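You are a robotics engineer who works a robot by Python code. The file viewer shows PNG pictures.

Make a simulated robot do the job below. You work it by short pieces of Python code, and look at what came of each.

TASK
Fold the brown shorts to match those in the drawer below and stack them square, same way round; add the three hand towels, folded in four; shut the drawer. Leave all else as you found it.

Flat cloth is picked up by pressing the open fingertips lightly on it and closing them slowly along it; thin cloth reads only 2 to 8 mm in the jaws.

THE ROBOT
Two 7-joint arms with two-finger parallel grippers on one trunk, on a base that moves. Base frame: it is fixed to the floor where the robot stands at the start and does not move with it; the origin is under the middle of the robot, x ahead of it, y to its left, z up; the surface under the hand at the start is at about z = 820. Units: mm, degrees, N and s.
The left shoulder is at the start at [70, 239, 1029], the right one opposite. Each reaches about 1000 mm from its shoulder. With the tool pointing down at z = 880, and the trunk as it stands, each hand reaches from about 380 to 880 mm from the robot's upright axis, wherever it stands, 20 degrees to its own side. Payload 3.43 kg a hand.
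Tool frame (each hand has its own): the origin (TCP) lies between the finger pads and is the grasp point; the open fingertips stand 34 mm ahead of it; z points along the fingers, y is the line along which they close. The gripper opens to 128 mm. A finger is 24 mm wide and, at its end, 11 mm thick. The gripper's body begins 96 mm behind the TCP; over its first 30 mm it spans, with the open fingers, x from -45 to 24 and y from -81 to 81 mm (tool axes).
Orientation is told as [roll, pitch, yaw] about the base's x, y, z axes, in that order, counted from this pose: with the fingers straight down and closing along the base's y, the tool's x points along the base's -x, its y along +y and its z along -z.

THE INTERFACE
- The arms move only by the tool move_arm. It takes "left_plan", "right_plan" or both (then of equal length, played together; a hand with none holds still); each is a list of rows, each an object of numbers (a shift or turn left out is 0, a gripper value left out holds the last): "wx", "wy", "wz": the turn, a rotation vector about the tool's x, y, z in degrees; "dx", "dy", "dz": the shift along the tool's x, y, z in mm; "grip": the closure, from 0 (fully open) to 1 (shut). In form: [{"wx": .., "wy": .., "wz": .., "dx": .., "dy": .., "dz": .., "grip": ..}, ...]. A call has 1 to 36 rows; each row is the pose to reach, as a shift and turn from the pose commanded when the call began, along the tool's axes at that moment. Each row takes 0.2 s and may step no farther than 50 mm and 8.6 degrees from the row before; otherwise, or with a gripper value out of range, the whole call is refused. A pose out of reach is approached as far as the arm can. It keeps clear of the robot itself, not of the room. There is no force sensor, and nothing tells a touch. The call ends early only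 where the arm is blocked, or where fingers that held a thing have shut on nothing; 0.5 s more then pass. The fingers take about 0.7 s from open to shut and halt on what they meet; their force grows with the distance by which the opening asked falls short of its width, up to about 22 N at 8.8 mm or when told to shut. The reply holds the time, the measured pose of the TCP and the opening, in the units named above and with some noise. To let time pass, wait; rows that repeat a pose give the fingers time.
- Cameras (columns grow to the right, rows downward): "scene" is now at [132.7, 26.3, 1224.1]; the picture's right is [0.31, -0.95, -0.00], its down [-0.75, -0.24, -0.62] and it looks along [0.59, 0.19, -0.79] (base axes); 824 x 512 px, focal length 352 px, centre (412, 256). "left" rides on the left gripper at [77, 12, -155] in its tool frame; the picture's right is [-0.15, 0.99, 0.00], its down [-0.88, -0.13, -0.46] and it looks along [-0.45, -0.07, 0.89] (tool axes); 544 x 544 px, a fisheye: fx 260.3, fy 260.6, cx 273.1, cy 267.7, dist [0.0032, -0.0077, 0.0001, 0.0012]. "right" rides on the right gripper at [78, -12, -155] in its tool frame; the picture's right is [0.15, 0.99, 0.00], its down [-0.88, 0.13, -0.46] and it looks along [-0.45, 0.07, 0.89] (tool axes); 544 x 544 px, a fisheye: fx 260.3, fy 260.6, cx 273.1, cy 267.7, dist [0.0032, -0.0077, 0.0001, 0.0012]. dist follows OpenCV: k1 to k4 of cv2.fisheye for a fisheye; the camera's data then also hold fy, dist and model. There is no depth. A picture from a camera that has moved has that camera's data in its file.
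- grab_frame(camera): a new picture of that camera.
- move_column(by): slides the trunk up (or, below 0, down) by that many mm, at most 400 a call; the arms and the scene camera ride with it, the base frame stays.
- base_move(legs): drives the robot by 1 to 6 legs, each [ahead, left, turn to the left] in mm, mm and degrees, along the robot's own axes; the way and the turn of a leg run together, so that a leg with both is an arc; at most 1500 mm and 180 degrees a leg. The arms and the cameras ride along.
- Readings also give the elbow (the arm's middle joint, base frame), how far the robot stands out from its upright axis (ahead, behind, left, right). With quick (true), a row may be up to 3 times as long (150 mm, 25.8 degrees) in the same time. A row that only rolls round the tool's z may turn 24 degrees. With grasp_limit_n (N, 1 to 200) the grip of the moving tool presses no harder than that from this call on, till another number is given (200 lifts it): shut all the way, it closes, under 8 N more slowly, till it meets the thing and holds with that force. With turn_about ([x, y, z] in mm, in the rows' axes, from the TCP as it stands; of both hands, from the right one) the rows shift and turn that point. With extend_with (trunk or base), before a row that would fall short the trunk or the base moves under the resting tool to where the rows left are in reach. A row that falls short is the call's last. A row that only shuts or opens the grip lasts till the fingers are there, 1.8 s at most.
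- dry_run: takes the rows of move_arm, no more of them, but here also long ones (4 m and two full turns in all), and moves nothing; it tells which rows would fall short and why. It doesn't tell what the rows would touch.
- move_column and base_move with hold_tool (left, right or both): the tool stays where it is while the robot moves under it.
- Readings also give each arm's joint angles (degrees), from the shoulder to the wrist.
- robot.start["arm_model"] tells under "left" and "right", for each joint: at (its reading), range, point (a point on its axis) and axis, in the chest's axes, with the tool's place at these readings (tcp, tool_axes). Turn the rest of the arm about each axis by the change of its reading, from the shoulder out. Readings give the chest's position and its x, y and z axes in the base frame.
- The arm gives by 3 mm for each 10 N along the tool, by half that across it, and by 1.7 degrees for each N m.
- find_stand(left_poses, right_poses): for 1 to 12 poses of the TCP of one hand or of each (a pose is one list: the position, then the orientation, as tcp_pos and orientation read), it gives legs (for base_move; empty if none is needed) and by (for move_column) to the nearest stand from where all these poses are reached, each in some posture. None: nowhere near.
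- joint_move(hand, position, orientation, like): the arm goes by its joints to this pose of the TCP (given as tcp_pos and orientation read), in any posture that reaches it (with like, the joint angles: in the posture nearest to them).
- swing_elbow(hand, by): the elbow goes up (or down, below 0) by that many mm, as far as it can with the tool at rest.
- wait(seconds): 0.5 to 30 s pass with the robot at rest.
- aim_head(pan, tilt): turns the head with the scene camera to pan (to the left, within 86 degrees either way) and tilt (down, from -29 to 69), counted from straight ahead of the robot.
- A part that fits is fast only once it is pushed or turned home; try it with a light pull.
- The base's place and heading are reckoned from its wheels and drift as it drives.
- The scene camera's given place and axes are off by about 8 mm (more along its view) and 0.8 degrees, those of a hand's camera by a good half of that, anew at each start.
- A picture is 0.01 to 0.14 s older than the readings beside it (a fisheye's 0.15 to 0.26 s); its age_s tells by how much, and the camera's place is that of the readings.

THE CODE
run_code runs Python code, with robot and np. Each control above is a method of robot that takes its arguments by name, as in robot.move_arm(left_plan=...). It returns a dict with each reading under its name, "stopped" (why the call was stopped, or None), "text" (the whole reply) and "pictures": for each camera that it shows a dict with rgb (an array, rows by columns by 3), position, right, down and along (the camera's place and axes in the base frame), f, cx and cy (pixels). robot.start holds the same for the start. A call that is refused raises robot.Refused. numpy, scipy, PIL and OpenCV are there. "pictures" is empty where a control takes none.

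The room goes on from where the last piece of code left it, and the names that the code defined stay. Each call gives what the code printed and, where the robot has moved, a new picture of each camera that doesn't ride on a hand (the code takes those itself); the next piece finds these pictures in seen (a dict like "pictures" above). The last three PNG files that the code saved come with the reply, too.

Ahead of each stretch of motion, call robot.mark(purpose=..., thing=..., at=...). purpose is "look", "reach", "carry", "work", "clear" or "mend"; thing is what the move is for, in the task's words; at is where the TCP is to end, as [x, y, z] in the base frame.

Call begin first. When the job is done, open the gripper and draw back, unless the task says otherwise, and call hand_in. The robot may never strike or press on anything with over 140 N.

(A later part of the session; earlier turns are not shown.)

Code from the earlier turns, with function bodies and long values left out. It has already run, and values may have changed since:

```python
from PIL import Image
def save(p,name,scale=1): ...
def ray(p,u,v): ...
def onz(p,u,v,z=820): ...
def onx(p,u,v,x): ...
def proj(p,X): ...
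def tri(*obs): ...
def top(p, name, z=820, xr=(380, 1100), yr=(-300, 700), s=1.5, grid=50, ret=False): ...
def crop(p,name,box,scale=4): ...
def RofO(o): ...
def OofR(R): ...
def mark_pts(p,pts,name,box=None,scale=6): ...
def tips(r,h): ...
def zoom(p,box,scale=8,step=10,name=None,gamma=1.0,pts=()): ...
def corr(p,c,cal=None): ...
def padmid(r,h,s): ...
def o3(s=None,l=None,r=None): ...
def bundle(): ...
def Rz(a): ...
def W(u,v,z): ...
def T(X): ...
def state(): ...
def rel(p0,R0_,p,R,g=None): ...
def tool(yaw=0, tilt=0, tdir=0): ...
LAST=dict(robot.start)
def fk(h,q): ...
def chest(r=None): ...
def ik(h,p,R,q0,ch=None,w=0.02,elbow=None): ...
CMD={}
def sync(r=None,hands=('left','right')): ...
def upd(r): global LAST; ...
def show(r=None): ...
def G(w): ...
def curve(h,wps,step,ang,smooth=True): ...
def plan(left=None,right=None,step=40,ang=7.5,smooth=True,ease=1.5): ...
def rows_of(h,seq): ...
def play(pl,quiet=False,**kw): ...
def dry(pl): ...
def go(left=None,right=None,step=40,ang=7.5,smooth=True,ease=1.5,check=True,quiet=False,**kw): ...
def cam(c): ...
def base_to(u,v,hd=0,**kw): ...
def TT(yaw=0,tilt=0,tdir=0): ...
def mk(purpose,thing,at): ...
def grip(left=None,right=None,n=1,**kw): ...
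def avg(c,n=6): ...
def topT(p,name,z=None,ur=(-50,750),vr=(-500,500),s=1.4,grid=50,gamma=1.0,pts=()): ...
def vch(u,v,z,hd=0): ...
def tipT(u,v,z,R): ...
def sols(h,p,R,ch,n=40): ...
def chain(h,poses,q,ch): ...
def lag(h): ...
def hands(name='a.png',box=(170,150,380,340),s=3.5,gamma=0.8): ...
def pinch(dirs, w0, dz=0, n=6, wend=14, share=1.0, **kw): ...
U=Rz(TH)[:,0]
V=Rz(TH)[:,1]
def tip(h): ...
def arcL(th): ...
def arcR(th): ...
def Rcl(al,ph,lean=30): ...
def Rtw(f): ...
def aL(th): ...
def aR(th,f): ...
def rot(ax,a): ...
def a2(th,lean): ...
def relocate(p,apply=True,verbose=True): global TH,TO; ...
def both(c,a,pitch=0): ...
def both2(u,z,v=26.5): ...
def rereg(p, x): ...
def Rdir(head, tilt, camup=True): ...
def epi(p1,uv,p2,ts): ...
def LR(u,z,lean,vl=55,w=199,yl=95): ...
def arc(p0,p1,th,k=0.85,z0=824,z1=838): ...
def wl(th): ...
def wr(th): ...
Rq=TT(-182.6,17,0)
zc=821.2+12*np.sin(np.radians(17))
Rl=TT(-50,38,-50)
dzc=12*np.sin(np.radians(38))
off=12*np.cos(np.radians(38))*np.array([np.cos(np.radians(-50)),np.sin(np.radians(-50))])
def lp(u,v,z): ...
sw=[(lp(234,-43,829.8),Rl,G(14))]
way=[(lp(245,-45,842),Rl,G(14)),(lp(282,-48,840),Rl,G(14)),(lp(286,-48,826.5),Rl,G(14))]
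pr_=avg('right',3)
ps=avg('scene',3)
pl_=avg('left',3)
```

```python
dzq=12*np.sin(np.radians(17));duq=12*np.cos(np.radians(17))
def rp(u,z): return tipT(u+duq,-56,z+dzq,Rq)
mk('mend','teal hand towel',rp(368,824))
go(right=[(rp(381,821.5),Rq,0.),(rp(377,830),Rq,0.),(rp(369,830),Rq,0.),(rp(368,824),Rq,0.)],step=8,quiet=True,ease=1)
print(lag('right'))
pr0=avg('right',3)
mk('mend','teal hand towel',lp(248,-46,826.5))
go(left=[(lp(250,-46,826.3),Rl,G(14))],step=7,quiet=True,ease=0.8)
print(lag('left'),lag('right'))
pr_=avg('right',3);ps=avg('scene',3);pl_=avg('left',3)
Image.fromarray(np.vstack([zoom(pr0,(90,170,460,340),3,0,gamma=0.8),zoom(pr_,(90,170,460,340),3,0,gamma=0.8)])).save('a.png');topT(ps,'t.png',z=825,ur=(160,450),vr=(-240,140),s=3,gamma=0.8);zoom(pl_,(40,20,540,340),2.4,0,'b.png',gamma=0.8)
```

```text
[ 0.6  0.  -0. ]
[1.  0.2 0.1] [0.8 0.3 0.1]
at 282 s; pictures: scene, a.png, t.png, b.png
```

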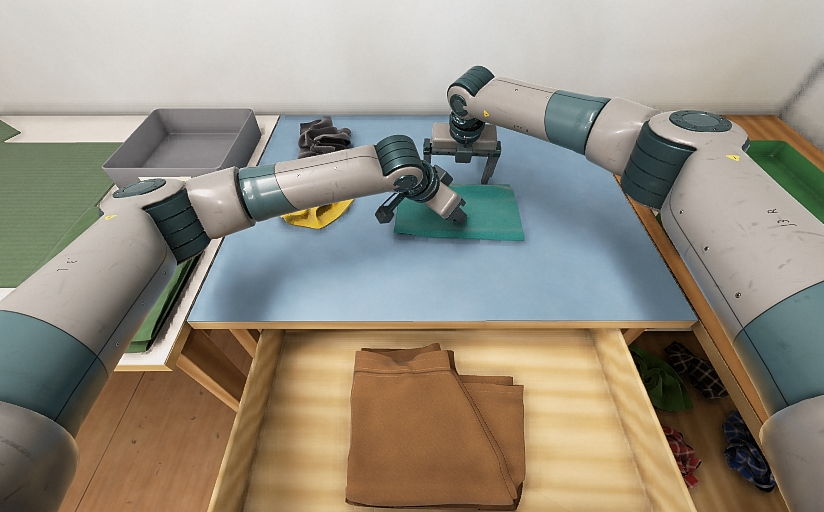

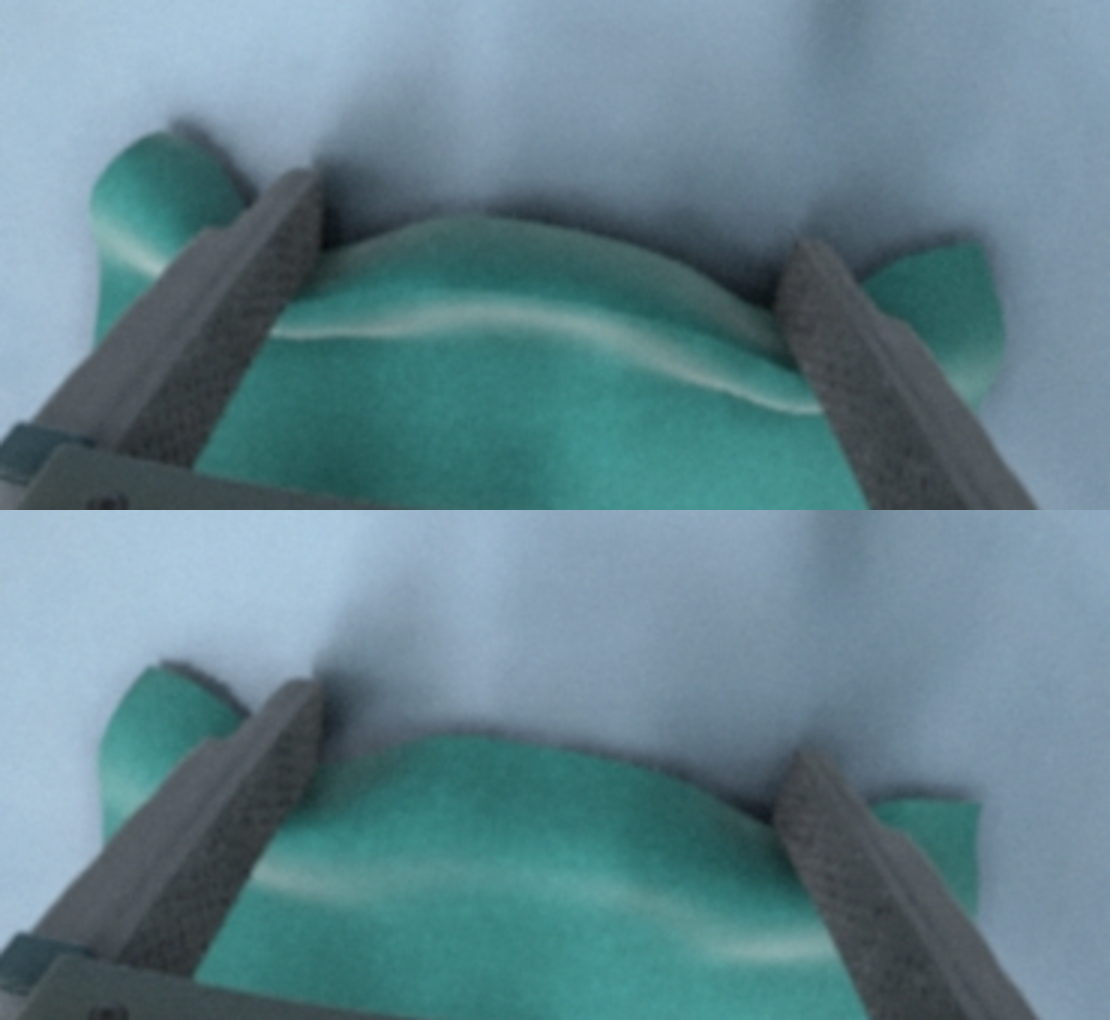

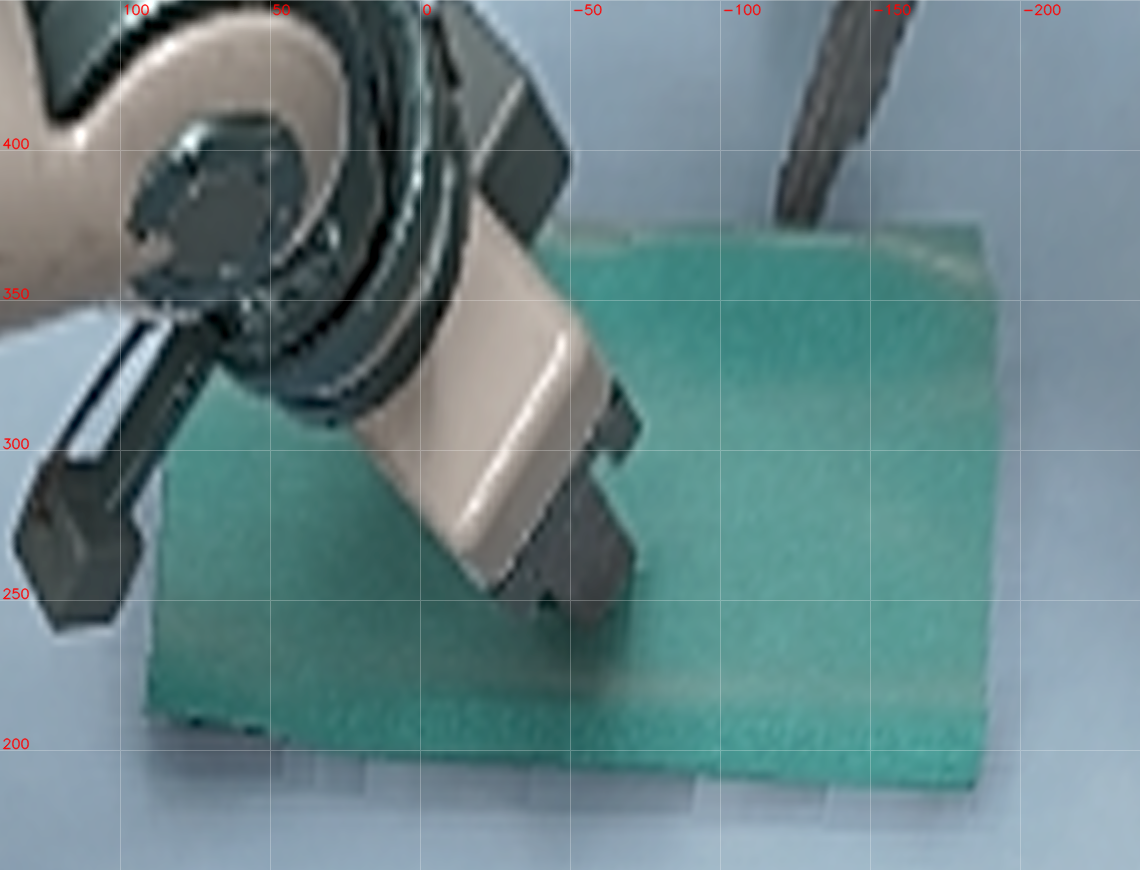

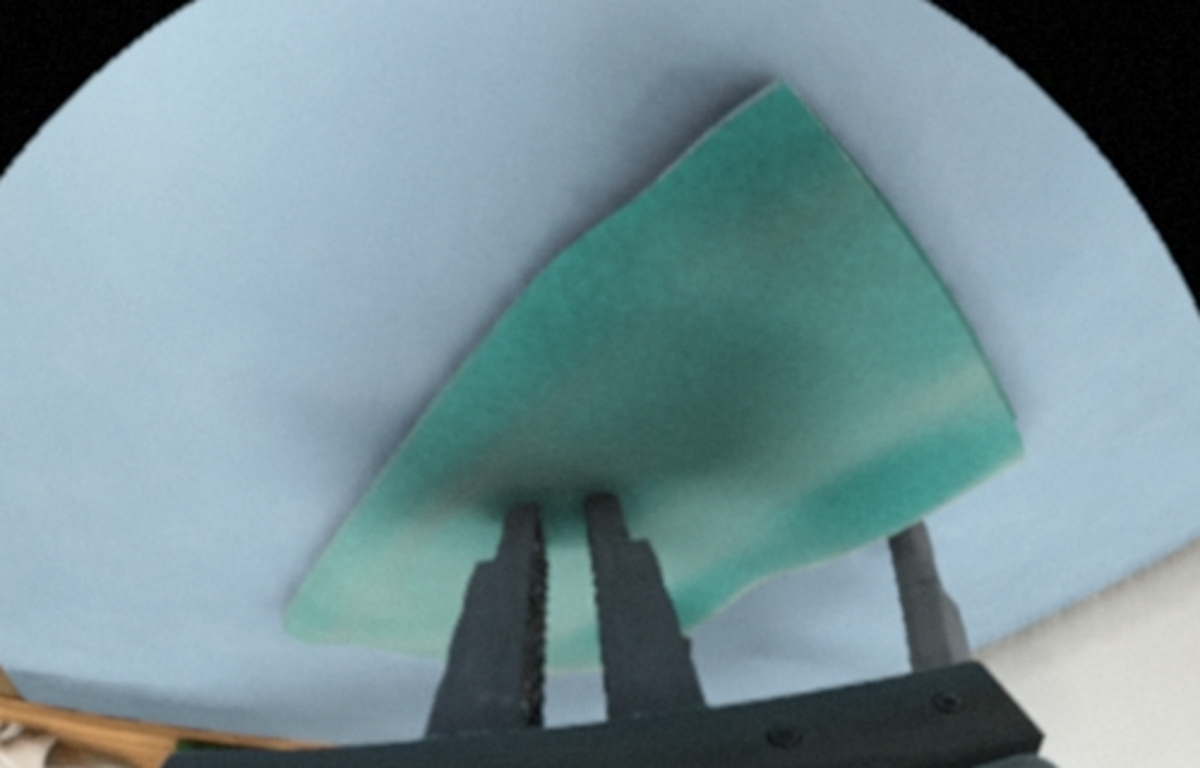

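```python
Ra=TT(-60,20,-30);Rb=TT(-182,12,0)
mk('reach','teal hand towel',tipT(300,62,900,Rb))
go(left=[(lp(250,-44,850),Rl,G(14)),(lp(235,40,900),Rl,G(30)),(W(230,300,985),Ra,G(48))],
   right=[(rp(398,826),Rq,0.),(rp(400,880),Rq,G(110)),(tipT(310,45,915,Rb),Rb,G(72))],step=40)
pr_=avg('right',3);ps=avg('scene',3)
zoom(pr_,(40,60,510,380),2.6,0,'a.png',gamma=0.8);topT(ps,'t.png',z=825,ur=(160,450),vr=(-240,140),s=3,gamma=0.8)
```

```text
left T [230.9 300.4 984.7] o [ 10.3 -17.3 -61.7] w 47.1 q [ 88.  48. -82. 101.  82. -78.  -7.] elbowT [ -72.  586. 1172.]
right T [303.4  45.2 948.2] o [  -0.4   12.2 -182.3] w 71.5 q [  91.    9.  -90.   68. -100.   83.   61.] elbowT [  42. -225. 1183.]
t 285.4 baseT [-459.7   52.9] -0.3 chest z 1177.3 stopped None
at 285 s; pictures: scene, a.png, t.png
```

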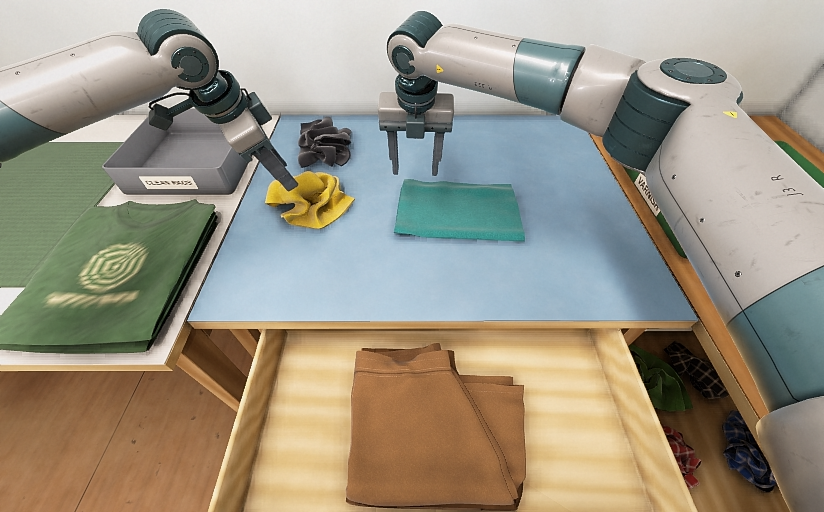

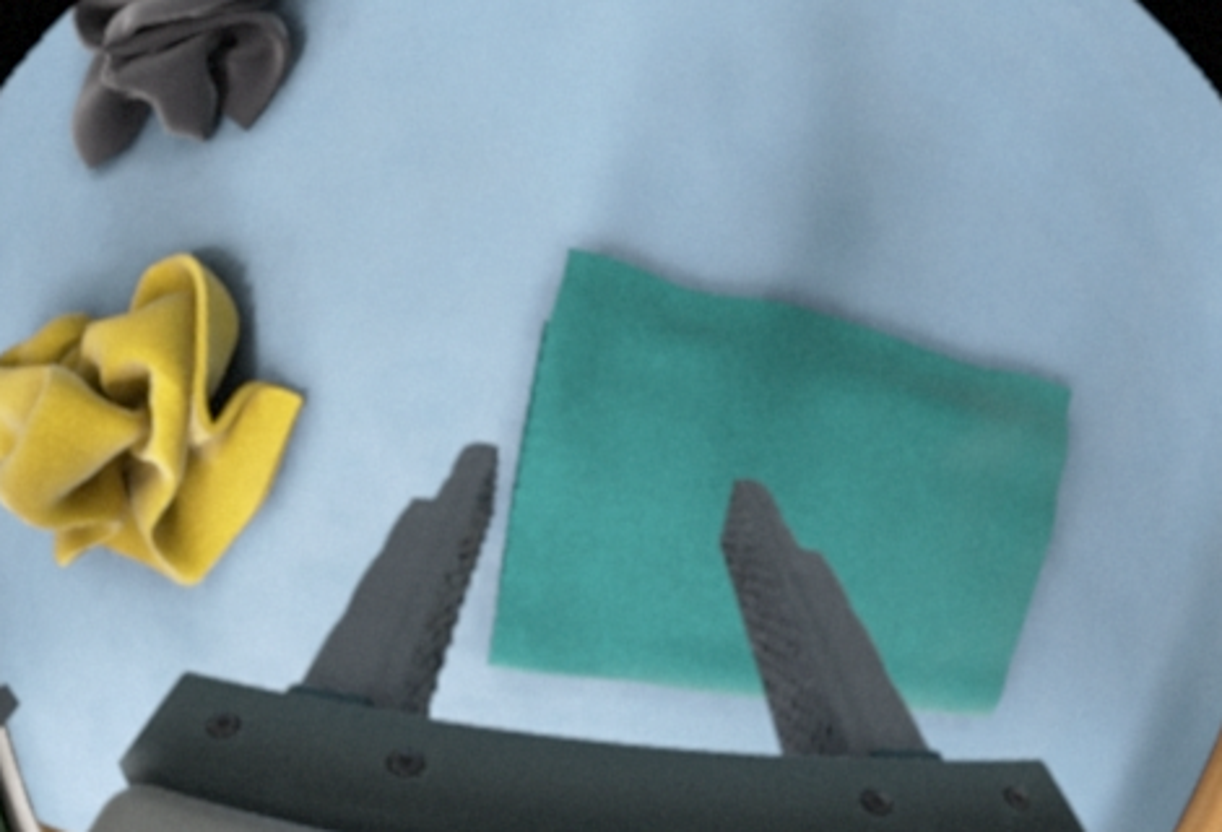

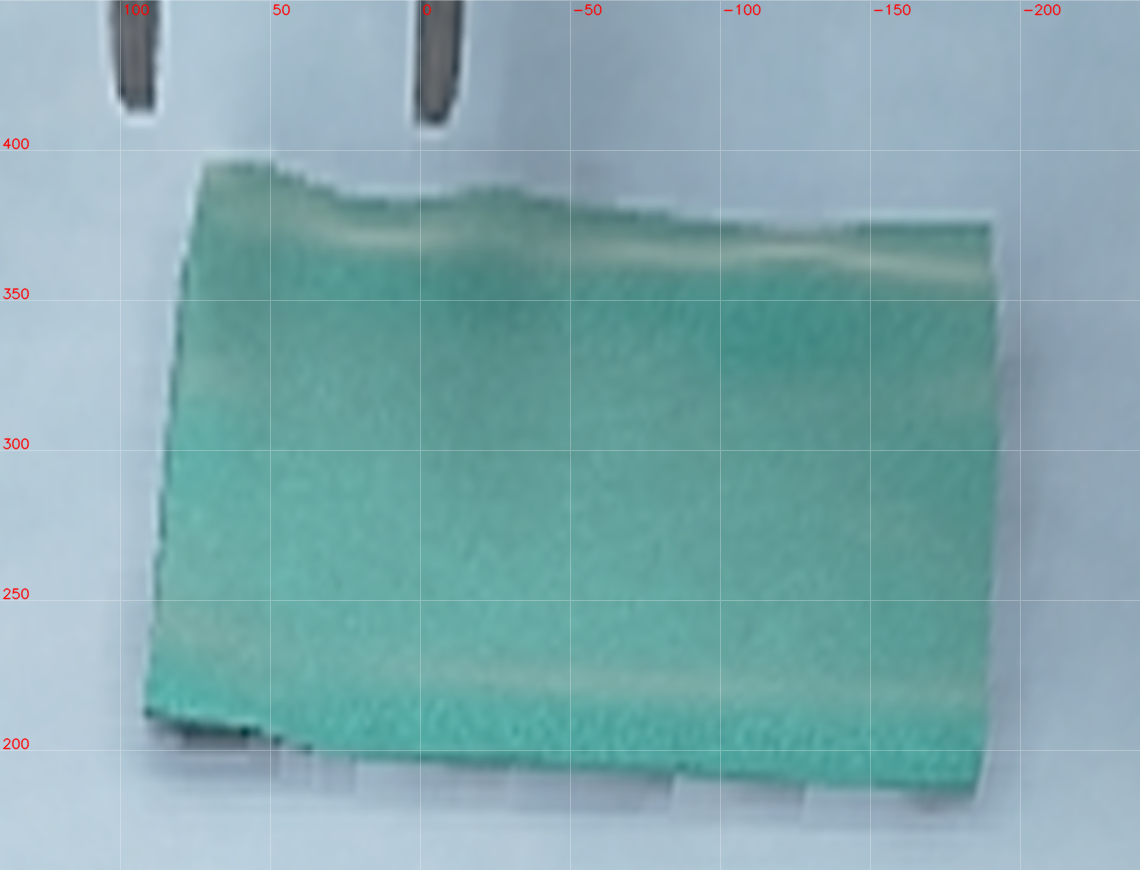

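```python
print([T(onz(pr_,40+x/2.6,60+y/2.6,z)) for x,y,z in [(491,662,828),(547,322,823),(571,249,823),(1071,389,823),(1003,705,826),(515,485,824)]])
Rg=rot(U,-6)@TT(-185.5,3,0)
P=(293,63,822.2)
way=[(tipT(P[0],P[1],850,Rg),Rg,G(50)),(tipT(*P,Rg),Rg,G(50))]
mk('reach','teal hand towel',way[-1][0])
go(right=way,step=25,quiet=True)
print(lag('right'))
p0=avg('right',2)
d=Rg[:,1]*(1 if Rg[:,1]@V<0 else -1)
mk('work','teal hand towel',CMD['right'][0]+d*22)
pinch({'right':d},50,n=6,wend=16)
show();print(lag('right'))
p1=avg('right',3)
Image.fromarray(np.vstack([zoom(p0,(130,150,420,340),3,0,gamma=0.8),zoom(p1,(130,150,420,340),3,0,gamma=0.8)])).save('a.png')
ps=avg('scene',3);zoom(ps,(365,160,555,260),7,10,'b.png',gamma=0.8)
```

```text
[array([208.2,  87.8, 828. ]), array([365.3,  74.9, 823. ]), array([398.2,  68.1, 823. ]), array([ 377. , -194.4,  823. ]), array([ 197.7, -196.8,  826. ]), array([293. ,  82.3, 824. ])]
[0.9 0.3 1.7]
left T [230.7 300.2 984.9] o [ 10.3 -17.3 -61.7] w 47.1 q [ 88.  48. -82. 101.  82. -78.  -7.] elbowT [ -72.  586. 1172.]
right T [289.6  45.5 859.7] o [  5.7   3.7 174.9] w 11.7 q [ 85.   3. -94.  55. -98.  86.  58.] elbowT [  42. -176. 1136.]
t 289.5 baseT [-459.7   52.9] -0.3 chest z 1177.3 stopped None
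[0.5 1.3 1.5]
at 290 s; pictures: scene, a.png, b.png
```

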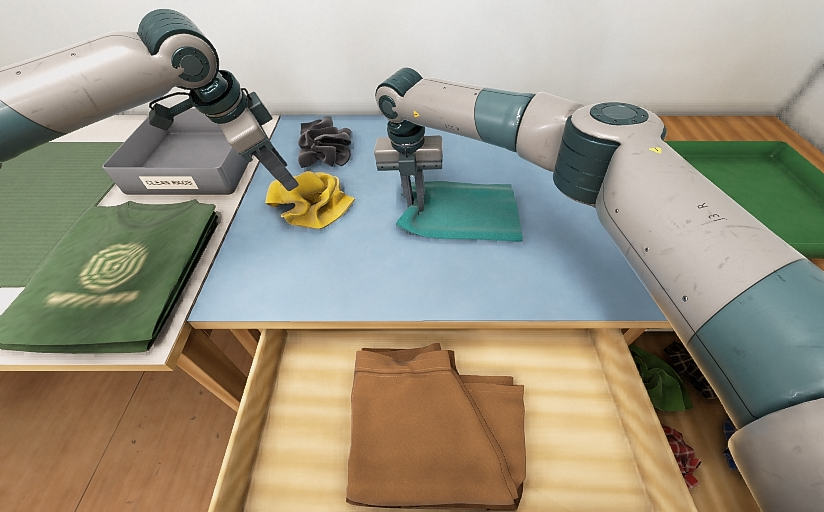

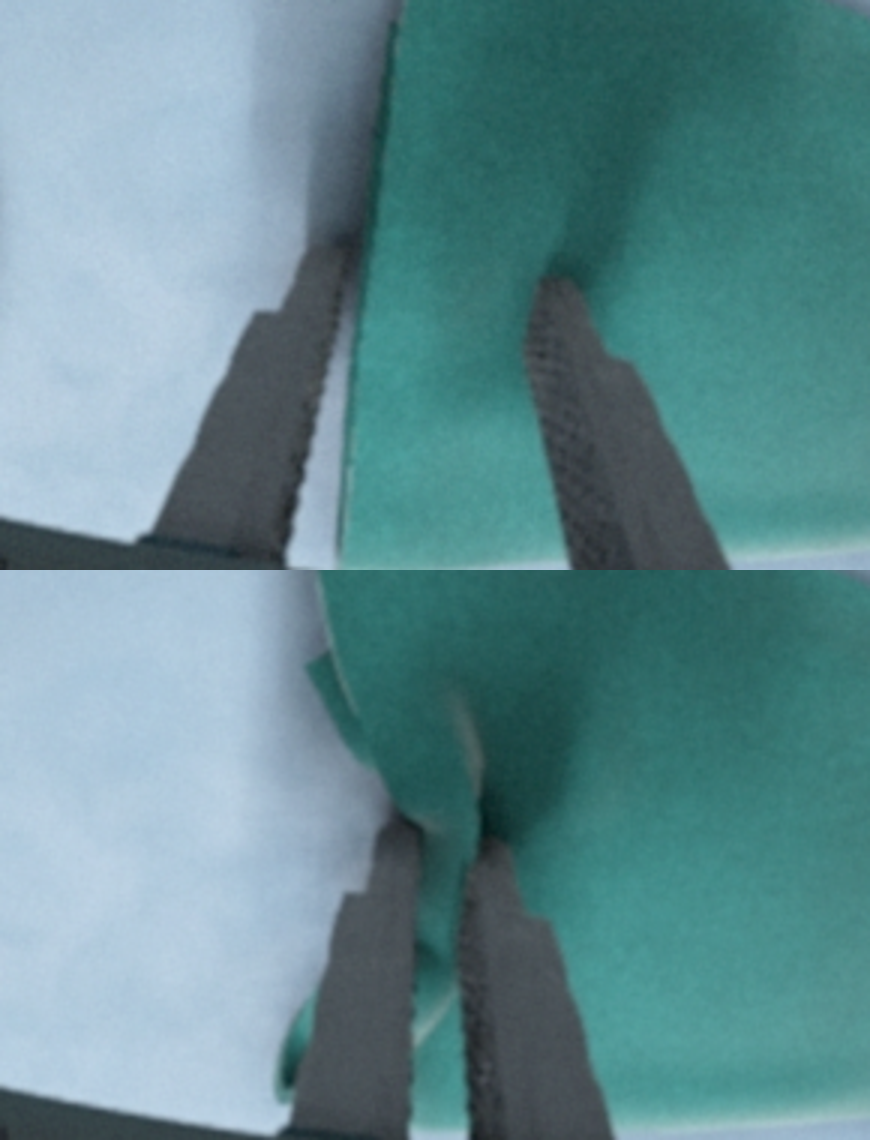

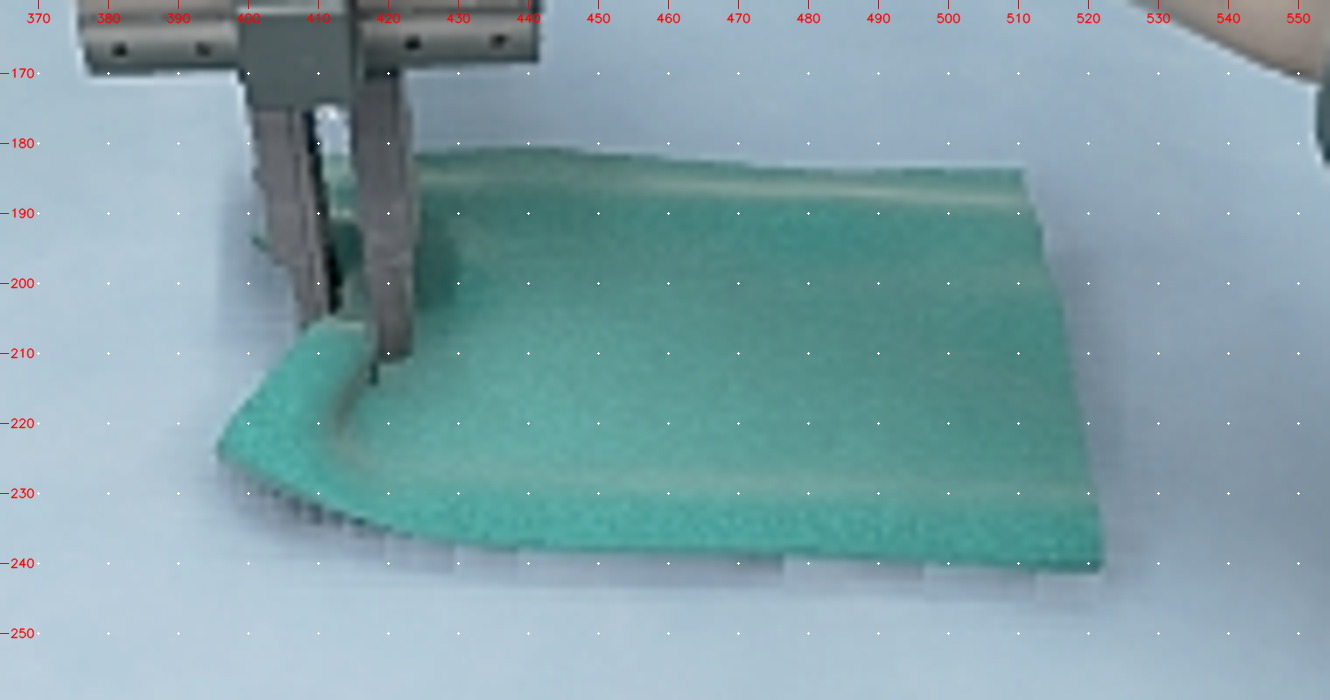

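```python
t0=T(CMD['right'][0]+CMD['right'][1][:,2]*34);print(t0)
p0=(t0[0],t0[1]);p1=(279,-143)
way=[]
for th,ln,yw in [(20,-4,-185.3),(45,2,-184.6),(70,12,-184),(95,24,-183),(120,36,-182.2),(145,46,-181.5),(165,51,-181.1),(180,53,-181)]:
    R=rot(U,ln)@TT(yw,3,0);q=arc(p0,p1,th,k=0.85,z0=824,z1=850)
    way.append((tipT(*q,R),R,1.0));print(th,np.round(q))
mk('work','teal hand towel',way[-1][0])
go(right=way,step=22,ang=6)
p1_=avg('right',3);zoom(p1_,(40,60,510,380),2.6,0,'a.png',gamma=0.8)
ps=avg('scene',3);zoom(ps,(420,150,610,260),7,10,'b.png',gamma=0.8)
```

```text
[290.8  40.7 824.4]
20 [290.  35. 852.]
45 [289.  14. 883.]
70 [287. -20. 906.]
95 [284. -59. 916.]
120 [282. -97. 911.]
145 [ 280. -126.  893.]
165 [ 279. -140.  870.]
180 [ 279. -143.  850.]
left T [230.9 299.2 985. ] o [ 10.3 -17.3 -61.7] w 47.1 q [ 88.  48. -82. 101.  82. -78.  -7.] elbowT [ -72.  586. 1172.]
right T [ 277.4 -170.4  870.9] o [ -53.     0.9 -183.2] w 8.8 q [ 63.  40. -62.  63. -62.  72.  12.] elbowT [ -69. -438. 1033.]
t 293.8 baseT [-459.7   52.9] -0.3 chest z 1177.3 stopped None
at 294 s; pictures: scene, a.png, b.png
```

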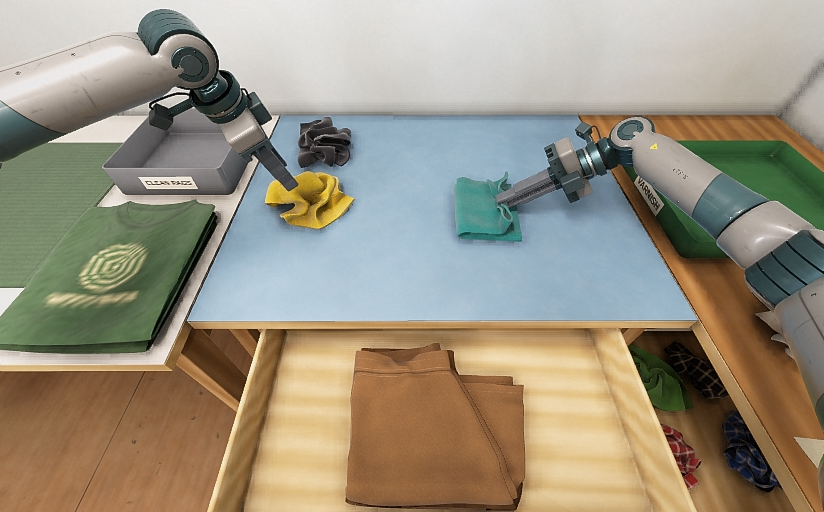

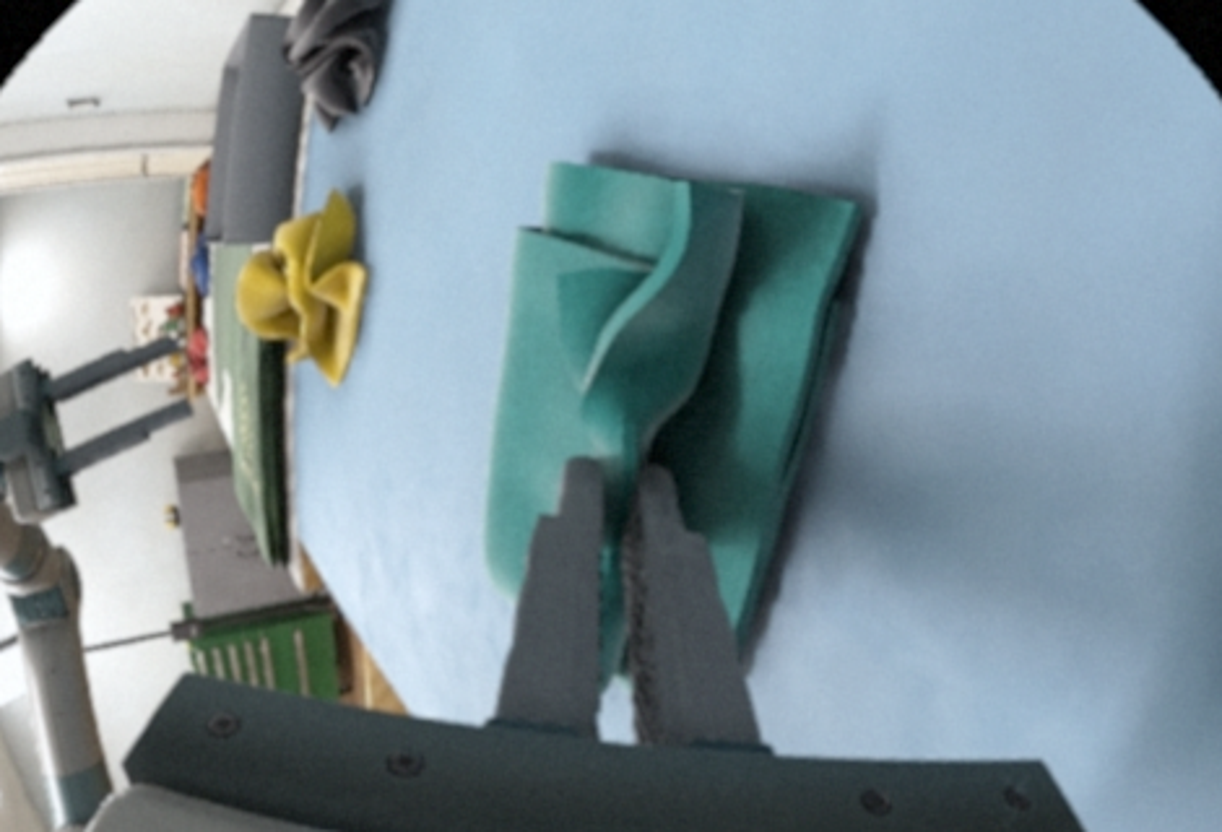

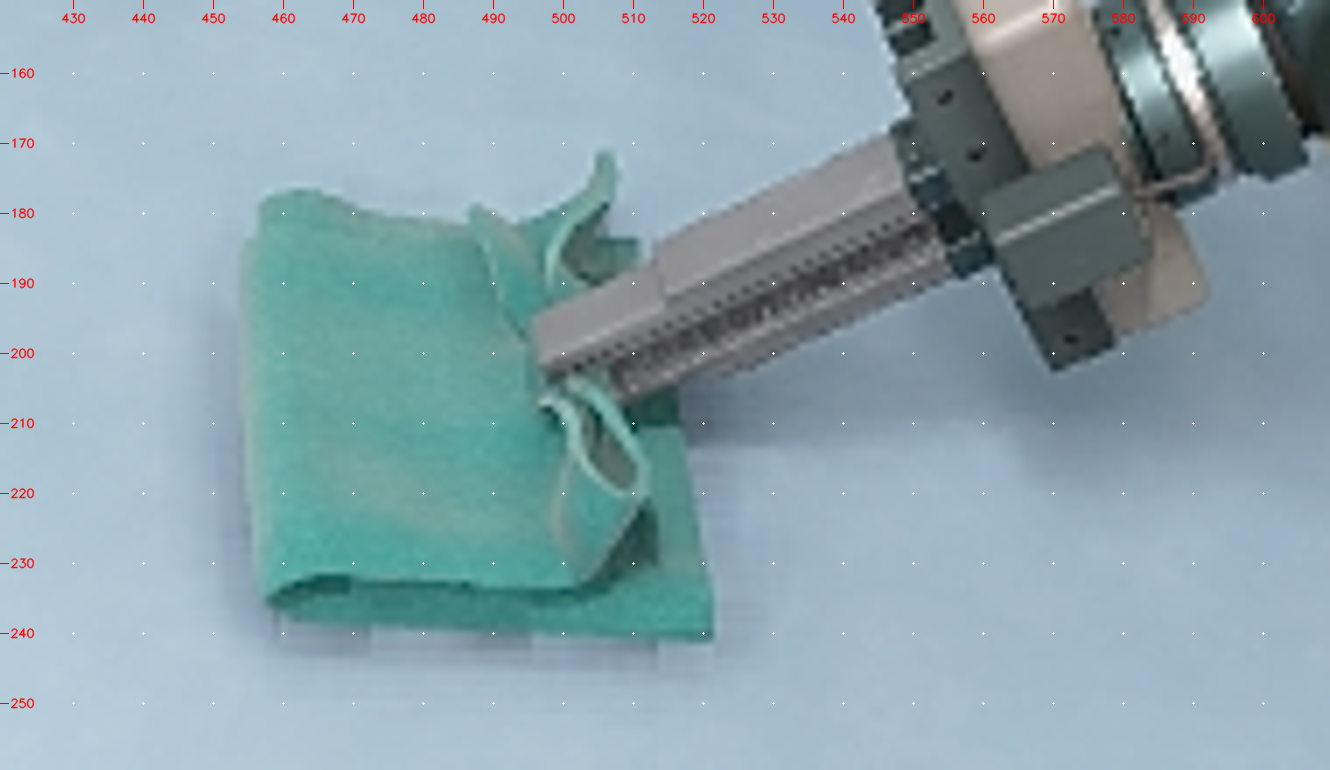

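```python
R=CMD['right'][1]
way=[(tipT(279,-146,849,R),R,G(22)),(tipT(279,-158,852,R),R,G(34)),(tipT(279,-200,862,R),R,G(40))]
R2=rot(U,35)@TT(-181,3,0)
way+=[(tipT(275,-235,900,R2),R2,G(44))]
mk('clear','teal hand towel',way[-1][0])
pl=plan(right=way,step=14,ang=6)
pl['right']=[(CMD['right'][0],R,G(16))]+pl['right']
play(pl)
p1_=avg('right',3);zoom(p1_,(40,60,510,380),2.6,0,'a.png',gamma=0.8)
ps=avg('scene',3);zoom(ps,(420,150,610,260),7,10,'b.png',gamma=0.8)
```

```text
left T [230.9 299.1 985. ] o [ 10.3 -17.3 -61.7] w 47.1 q [ 88.  48. -82. 101.  82. -78.  -7.] elbowT [ -72.  586. 1172.]
right T [ 273.2 -254.4  928.4] o [ -35.2    1.9 -182.9] w 43.7 q [ 74.  45. -68.  68. -72.  80.  20.] elbowT [ -73. -471. 1101.]
t 296.8 baseT [-459.7   52.9] -0.3 chest z 1177.3 stopped None
at 297 s; pictures: scene, a.png, b.png
```

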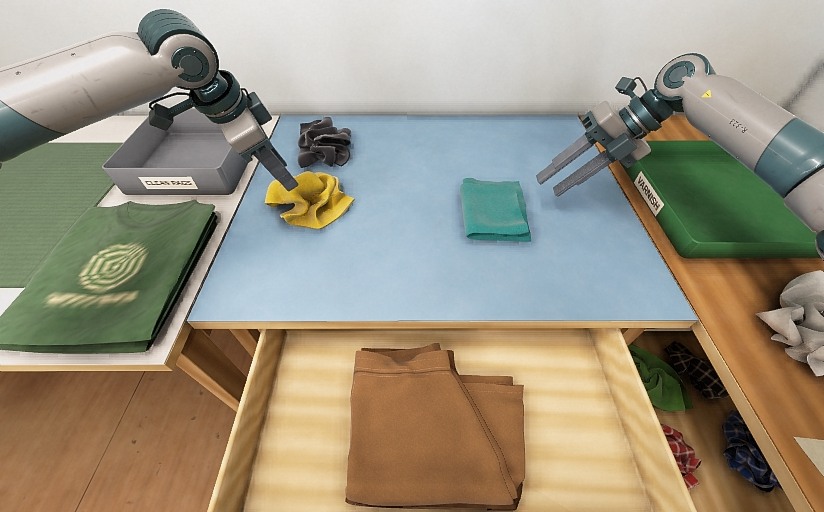

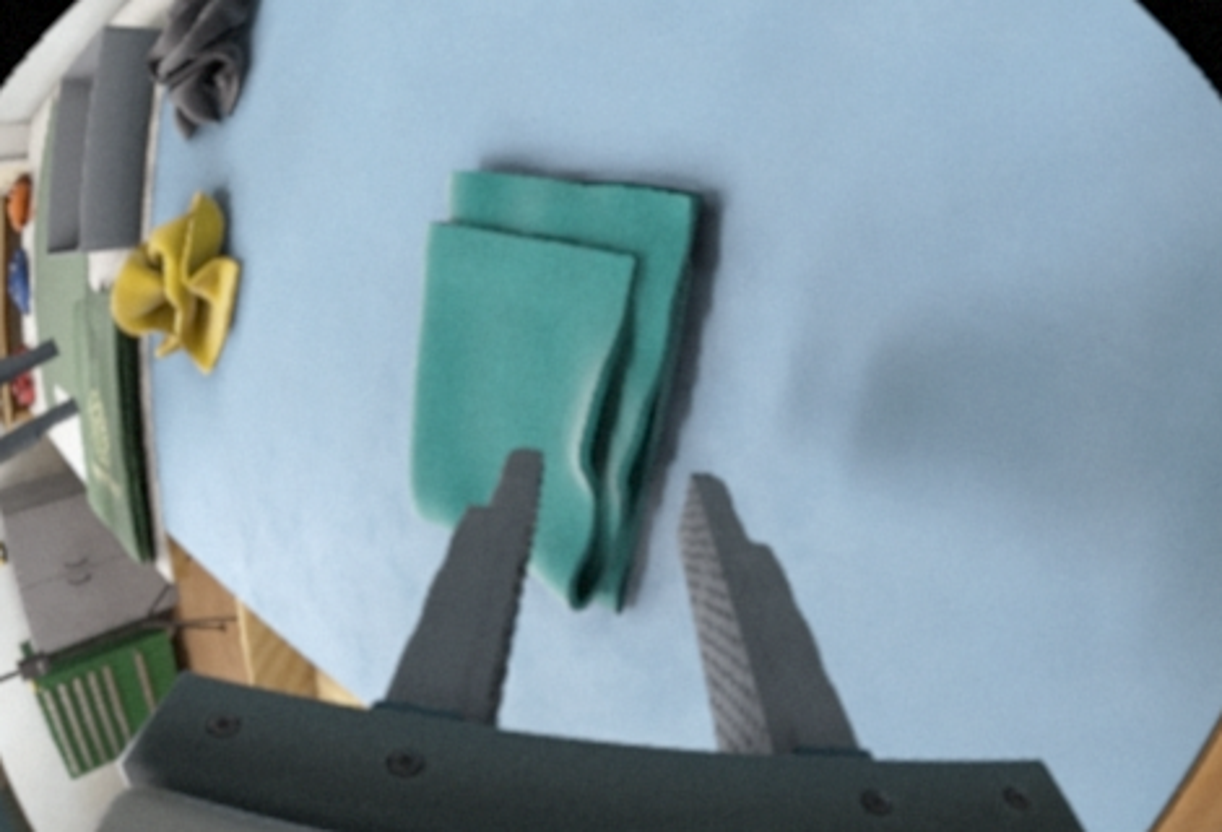

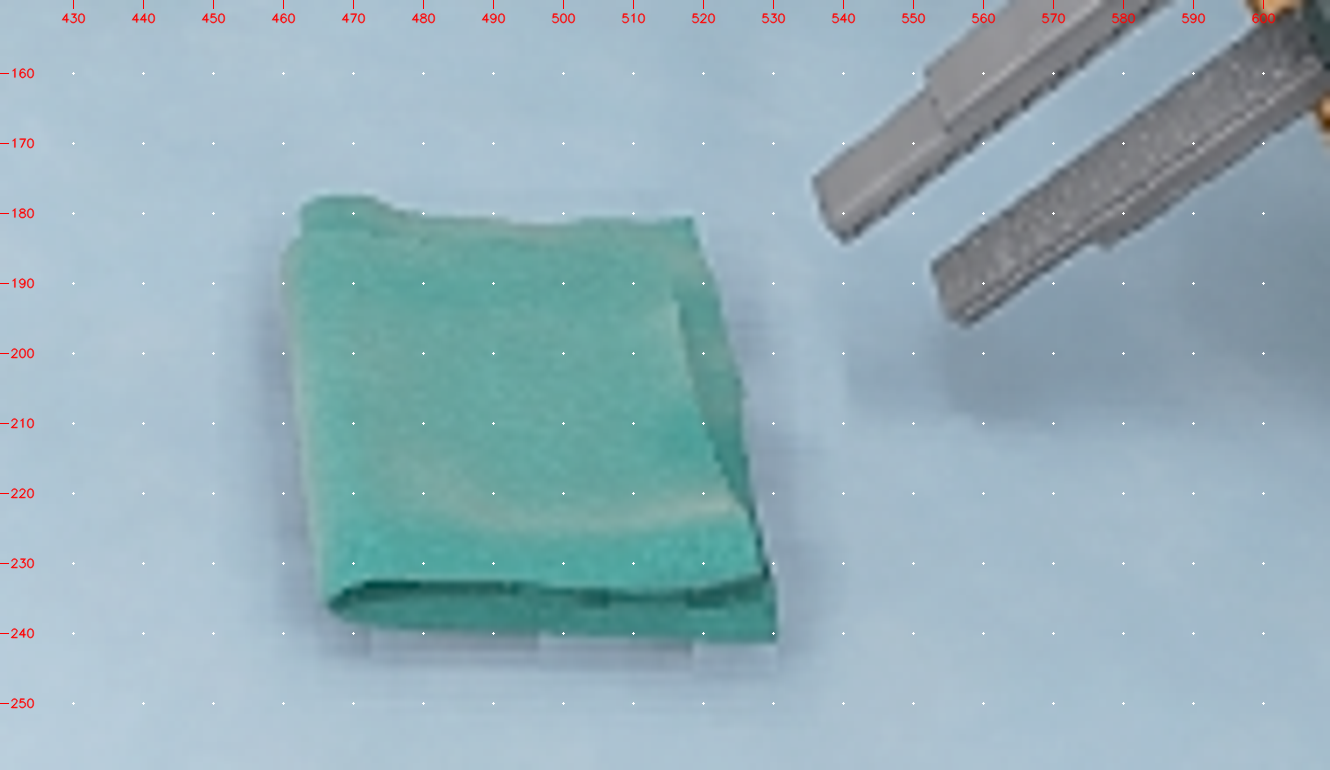

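```python
ps=avg('scene',6);pr_=avg('right',6)
def hp(x,y): return (40+x/2.6,60+y/2.6)
def sp(x,y): return (420+x/7-0.5,150+y/7-0.5)
for nm,s_,r_ in [('top far corner',sp(676,302),hp(636,256)),('inner far corner',sp(693,218),hp(692,197)),('near top corner',sp(765,572),hp(580,608)),('near bottom corner',sp(776,641),hp(620,612)),('spine far outer',sp(292,245),hp(433,224)),('spine far inner',sp(308,203),hp(457,173))]:
    X,e=tri((ps,*s_),(pr_,*r_));print(nm,T(X),e)
for s_ in [sp(283,260),sp(305,430),sp(325,600)]: print(T(onz(ps,*s_,832)))
a=topT(ps,None,z=832,ur=(150,430),vr=(-260,-20),s=3,gamma=0.8)
b=topT(ps,None,z=712,ur=(-300,60),vr=(-220,220),s=840/360,gamma=0.8)
Image.fromarray(np.hstack([a,b[:a.shape[0]]])).save('t.png')
```

```text
top far corner [ 343.4 -193.7  828.9] [6.1, 6.1]
inner far corner [ 374.2 -210.   833.1] [1.9, 1.9]
near top corner [ 194.6 -192.9  844.5] [0.5, 0.5]
near bottom corner [ 187.  -200.7  822. ] [0.9, 0.9]
spine far outer [355.6 -68.6 835.5] [2.7, 2.7]
spine far inner [382.7 -77.4 831.6] [3.3, 3.3]
[355.7 -64.5 832. ]
[270.6 -64.  832. ]
[195.8 -63.  832. ]
at 297 s; pictures: t.png
```

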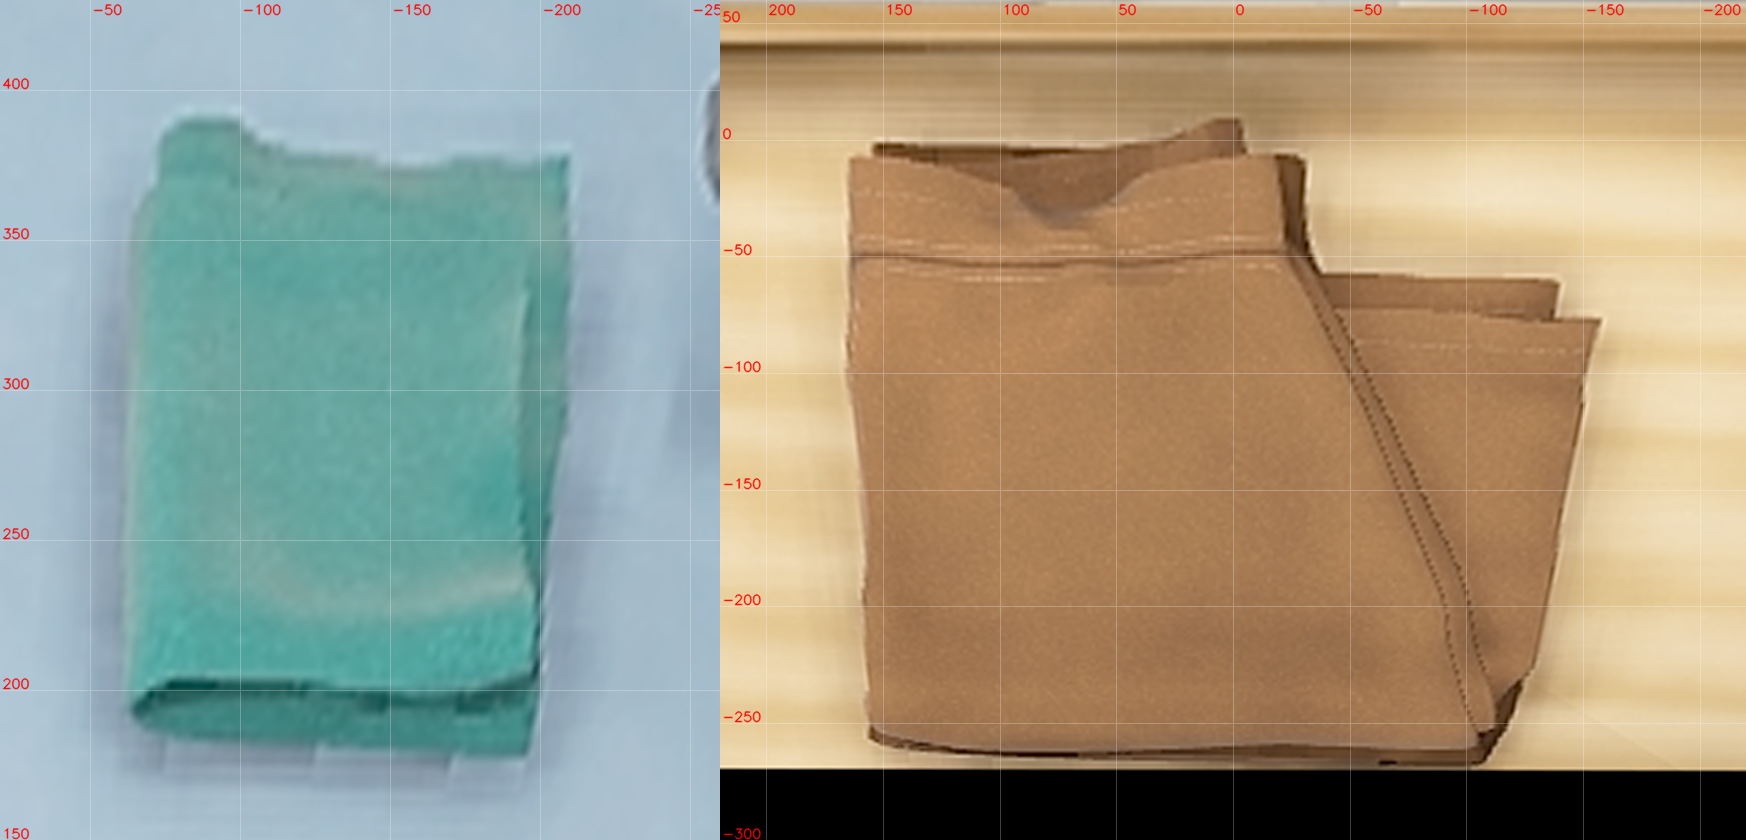

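```python
Rg=rot(U,-10)@TT(-180.3,2,0)
P=(280,-86.5,825.8)
Rm=rot(U,8)@TT(-180.5,2,0)
way=[(tipT(278,-140,905,Rm),Rm,G(52)),(tipT(P[0],P[1]-1,865,Rg),Rg,G(54)),(tipT(*P,Rg),Rg,G(54))]
mk('reach','teal hand towel',way[-1][0])
go(right=way,step=32,quiet=True)
print(lag('right'))
p0=avg('right',2)
zoom(p0,(130,100,420,340),3,0,'a.png',gamma=0.8)
```

```text
[0.4 1.2 2.5]
at 299 s; pictures: scene, a.png
```

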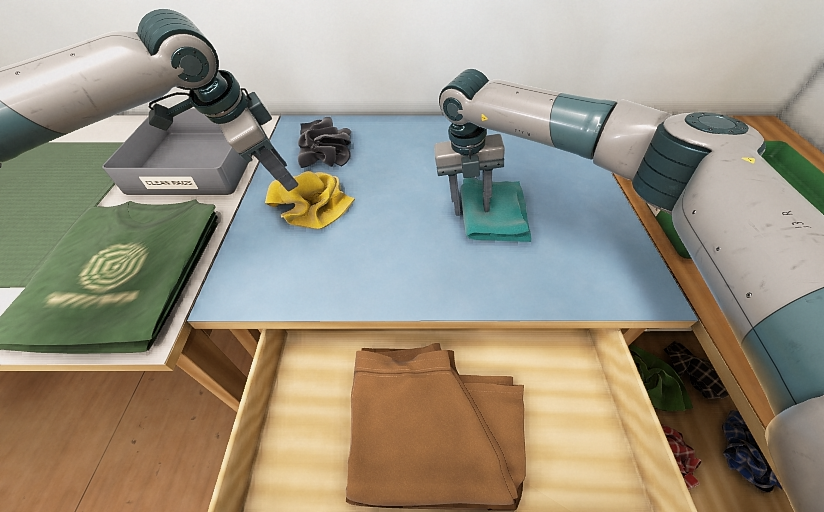

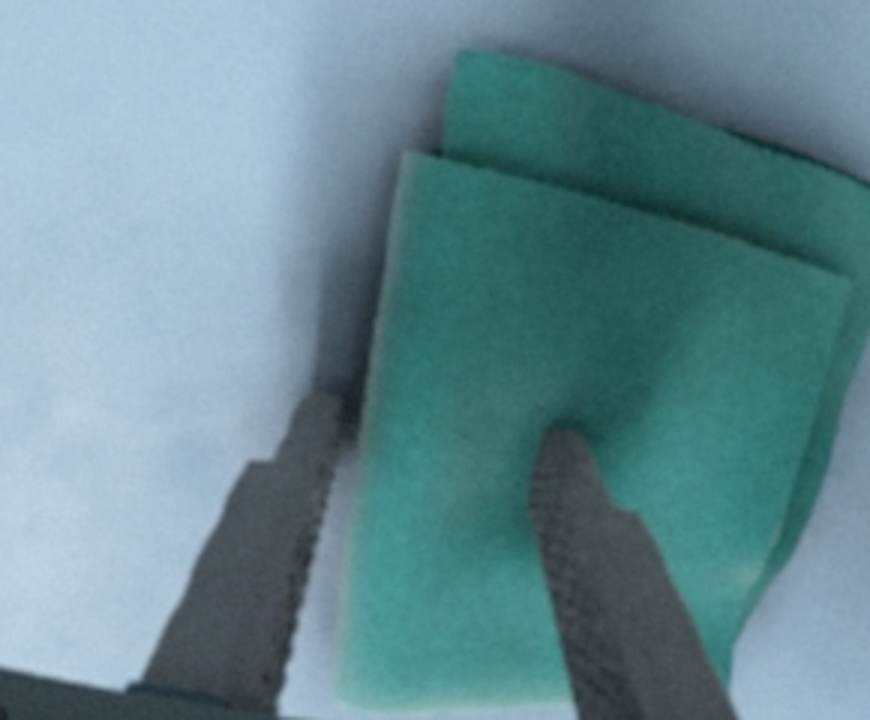

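```python
d=Rg[:,1]*(1 if Rg[:,1]@V<0 else -1)
mk('work','teal hand towel',CMD['right'][0]+d*22)
pinch({'right':d},54,n=6,wend=20,share=0.85)
print(LAST['right_grip_width'],lag('right'))
p1=avg('right',2)
t0=T(CMD['right'][0]+CMD['right'][1][:,2]*34);print(t0)
Ru=rot(U,-4)@TT(-180.3,2,0);Rv=rot(U,8)@TT(-180,0,0)
way=[(tipT(t0[0],t0[1]-4,t0[2]+35,Ru),Ru,1.),(tipT(t0[0]-4,t0[1]-25,t0[2]+85,Ru),Ru,1.),(tipT(t0[0]-40,t0[1]-25,955,Rv),Rv,1.)]
mk('carry','teal hand towel',way[-1][0])
go(right=way,step=28)
p2=avg('right',2)
Image.fromarray(np.hstack([zoom(p1,(130,100,420,340),3,0,gamma=0.8),zoom(p2,(130,100,420,340),3,0,gamma=0.8)])).save('a.png')
ps=avg('scene',3);zoom(ps,(420,120,610,260),6,10,'b.png',gamma=0.8)
```

```text
18.7 [0.4 2.7 1.3]
[ 279.9 -107.   829.4]
left T [230.9 299.6 985. ] o [ 10.3 -17.3 -61.7] w 47.1 q [ 88.  48. -82. 101.  82. -78.  -7.] elbowT [ -72.  586. 1171.]
right T [ 239.8 -136.9  988.9] o [  -7.8    0.1 -180.1] w 19.0 q [ 89.  34. -81.  82. -87.  93.  49.] elbowT [ -11. -398. 1176.]
t 303.6 baseT [-459.7   52.9] -0.3 chest z 1175.7 stopped None
at 304 s; pictures: scene, a.png, b.png
```

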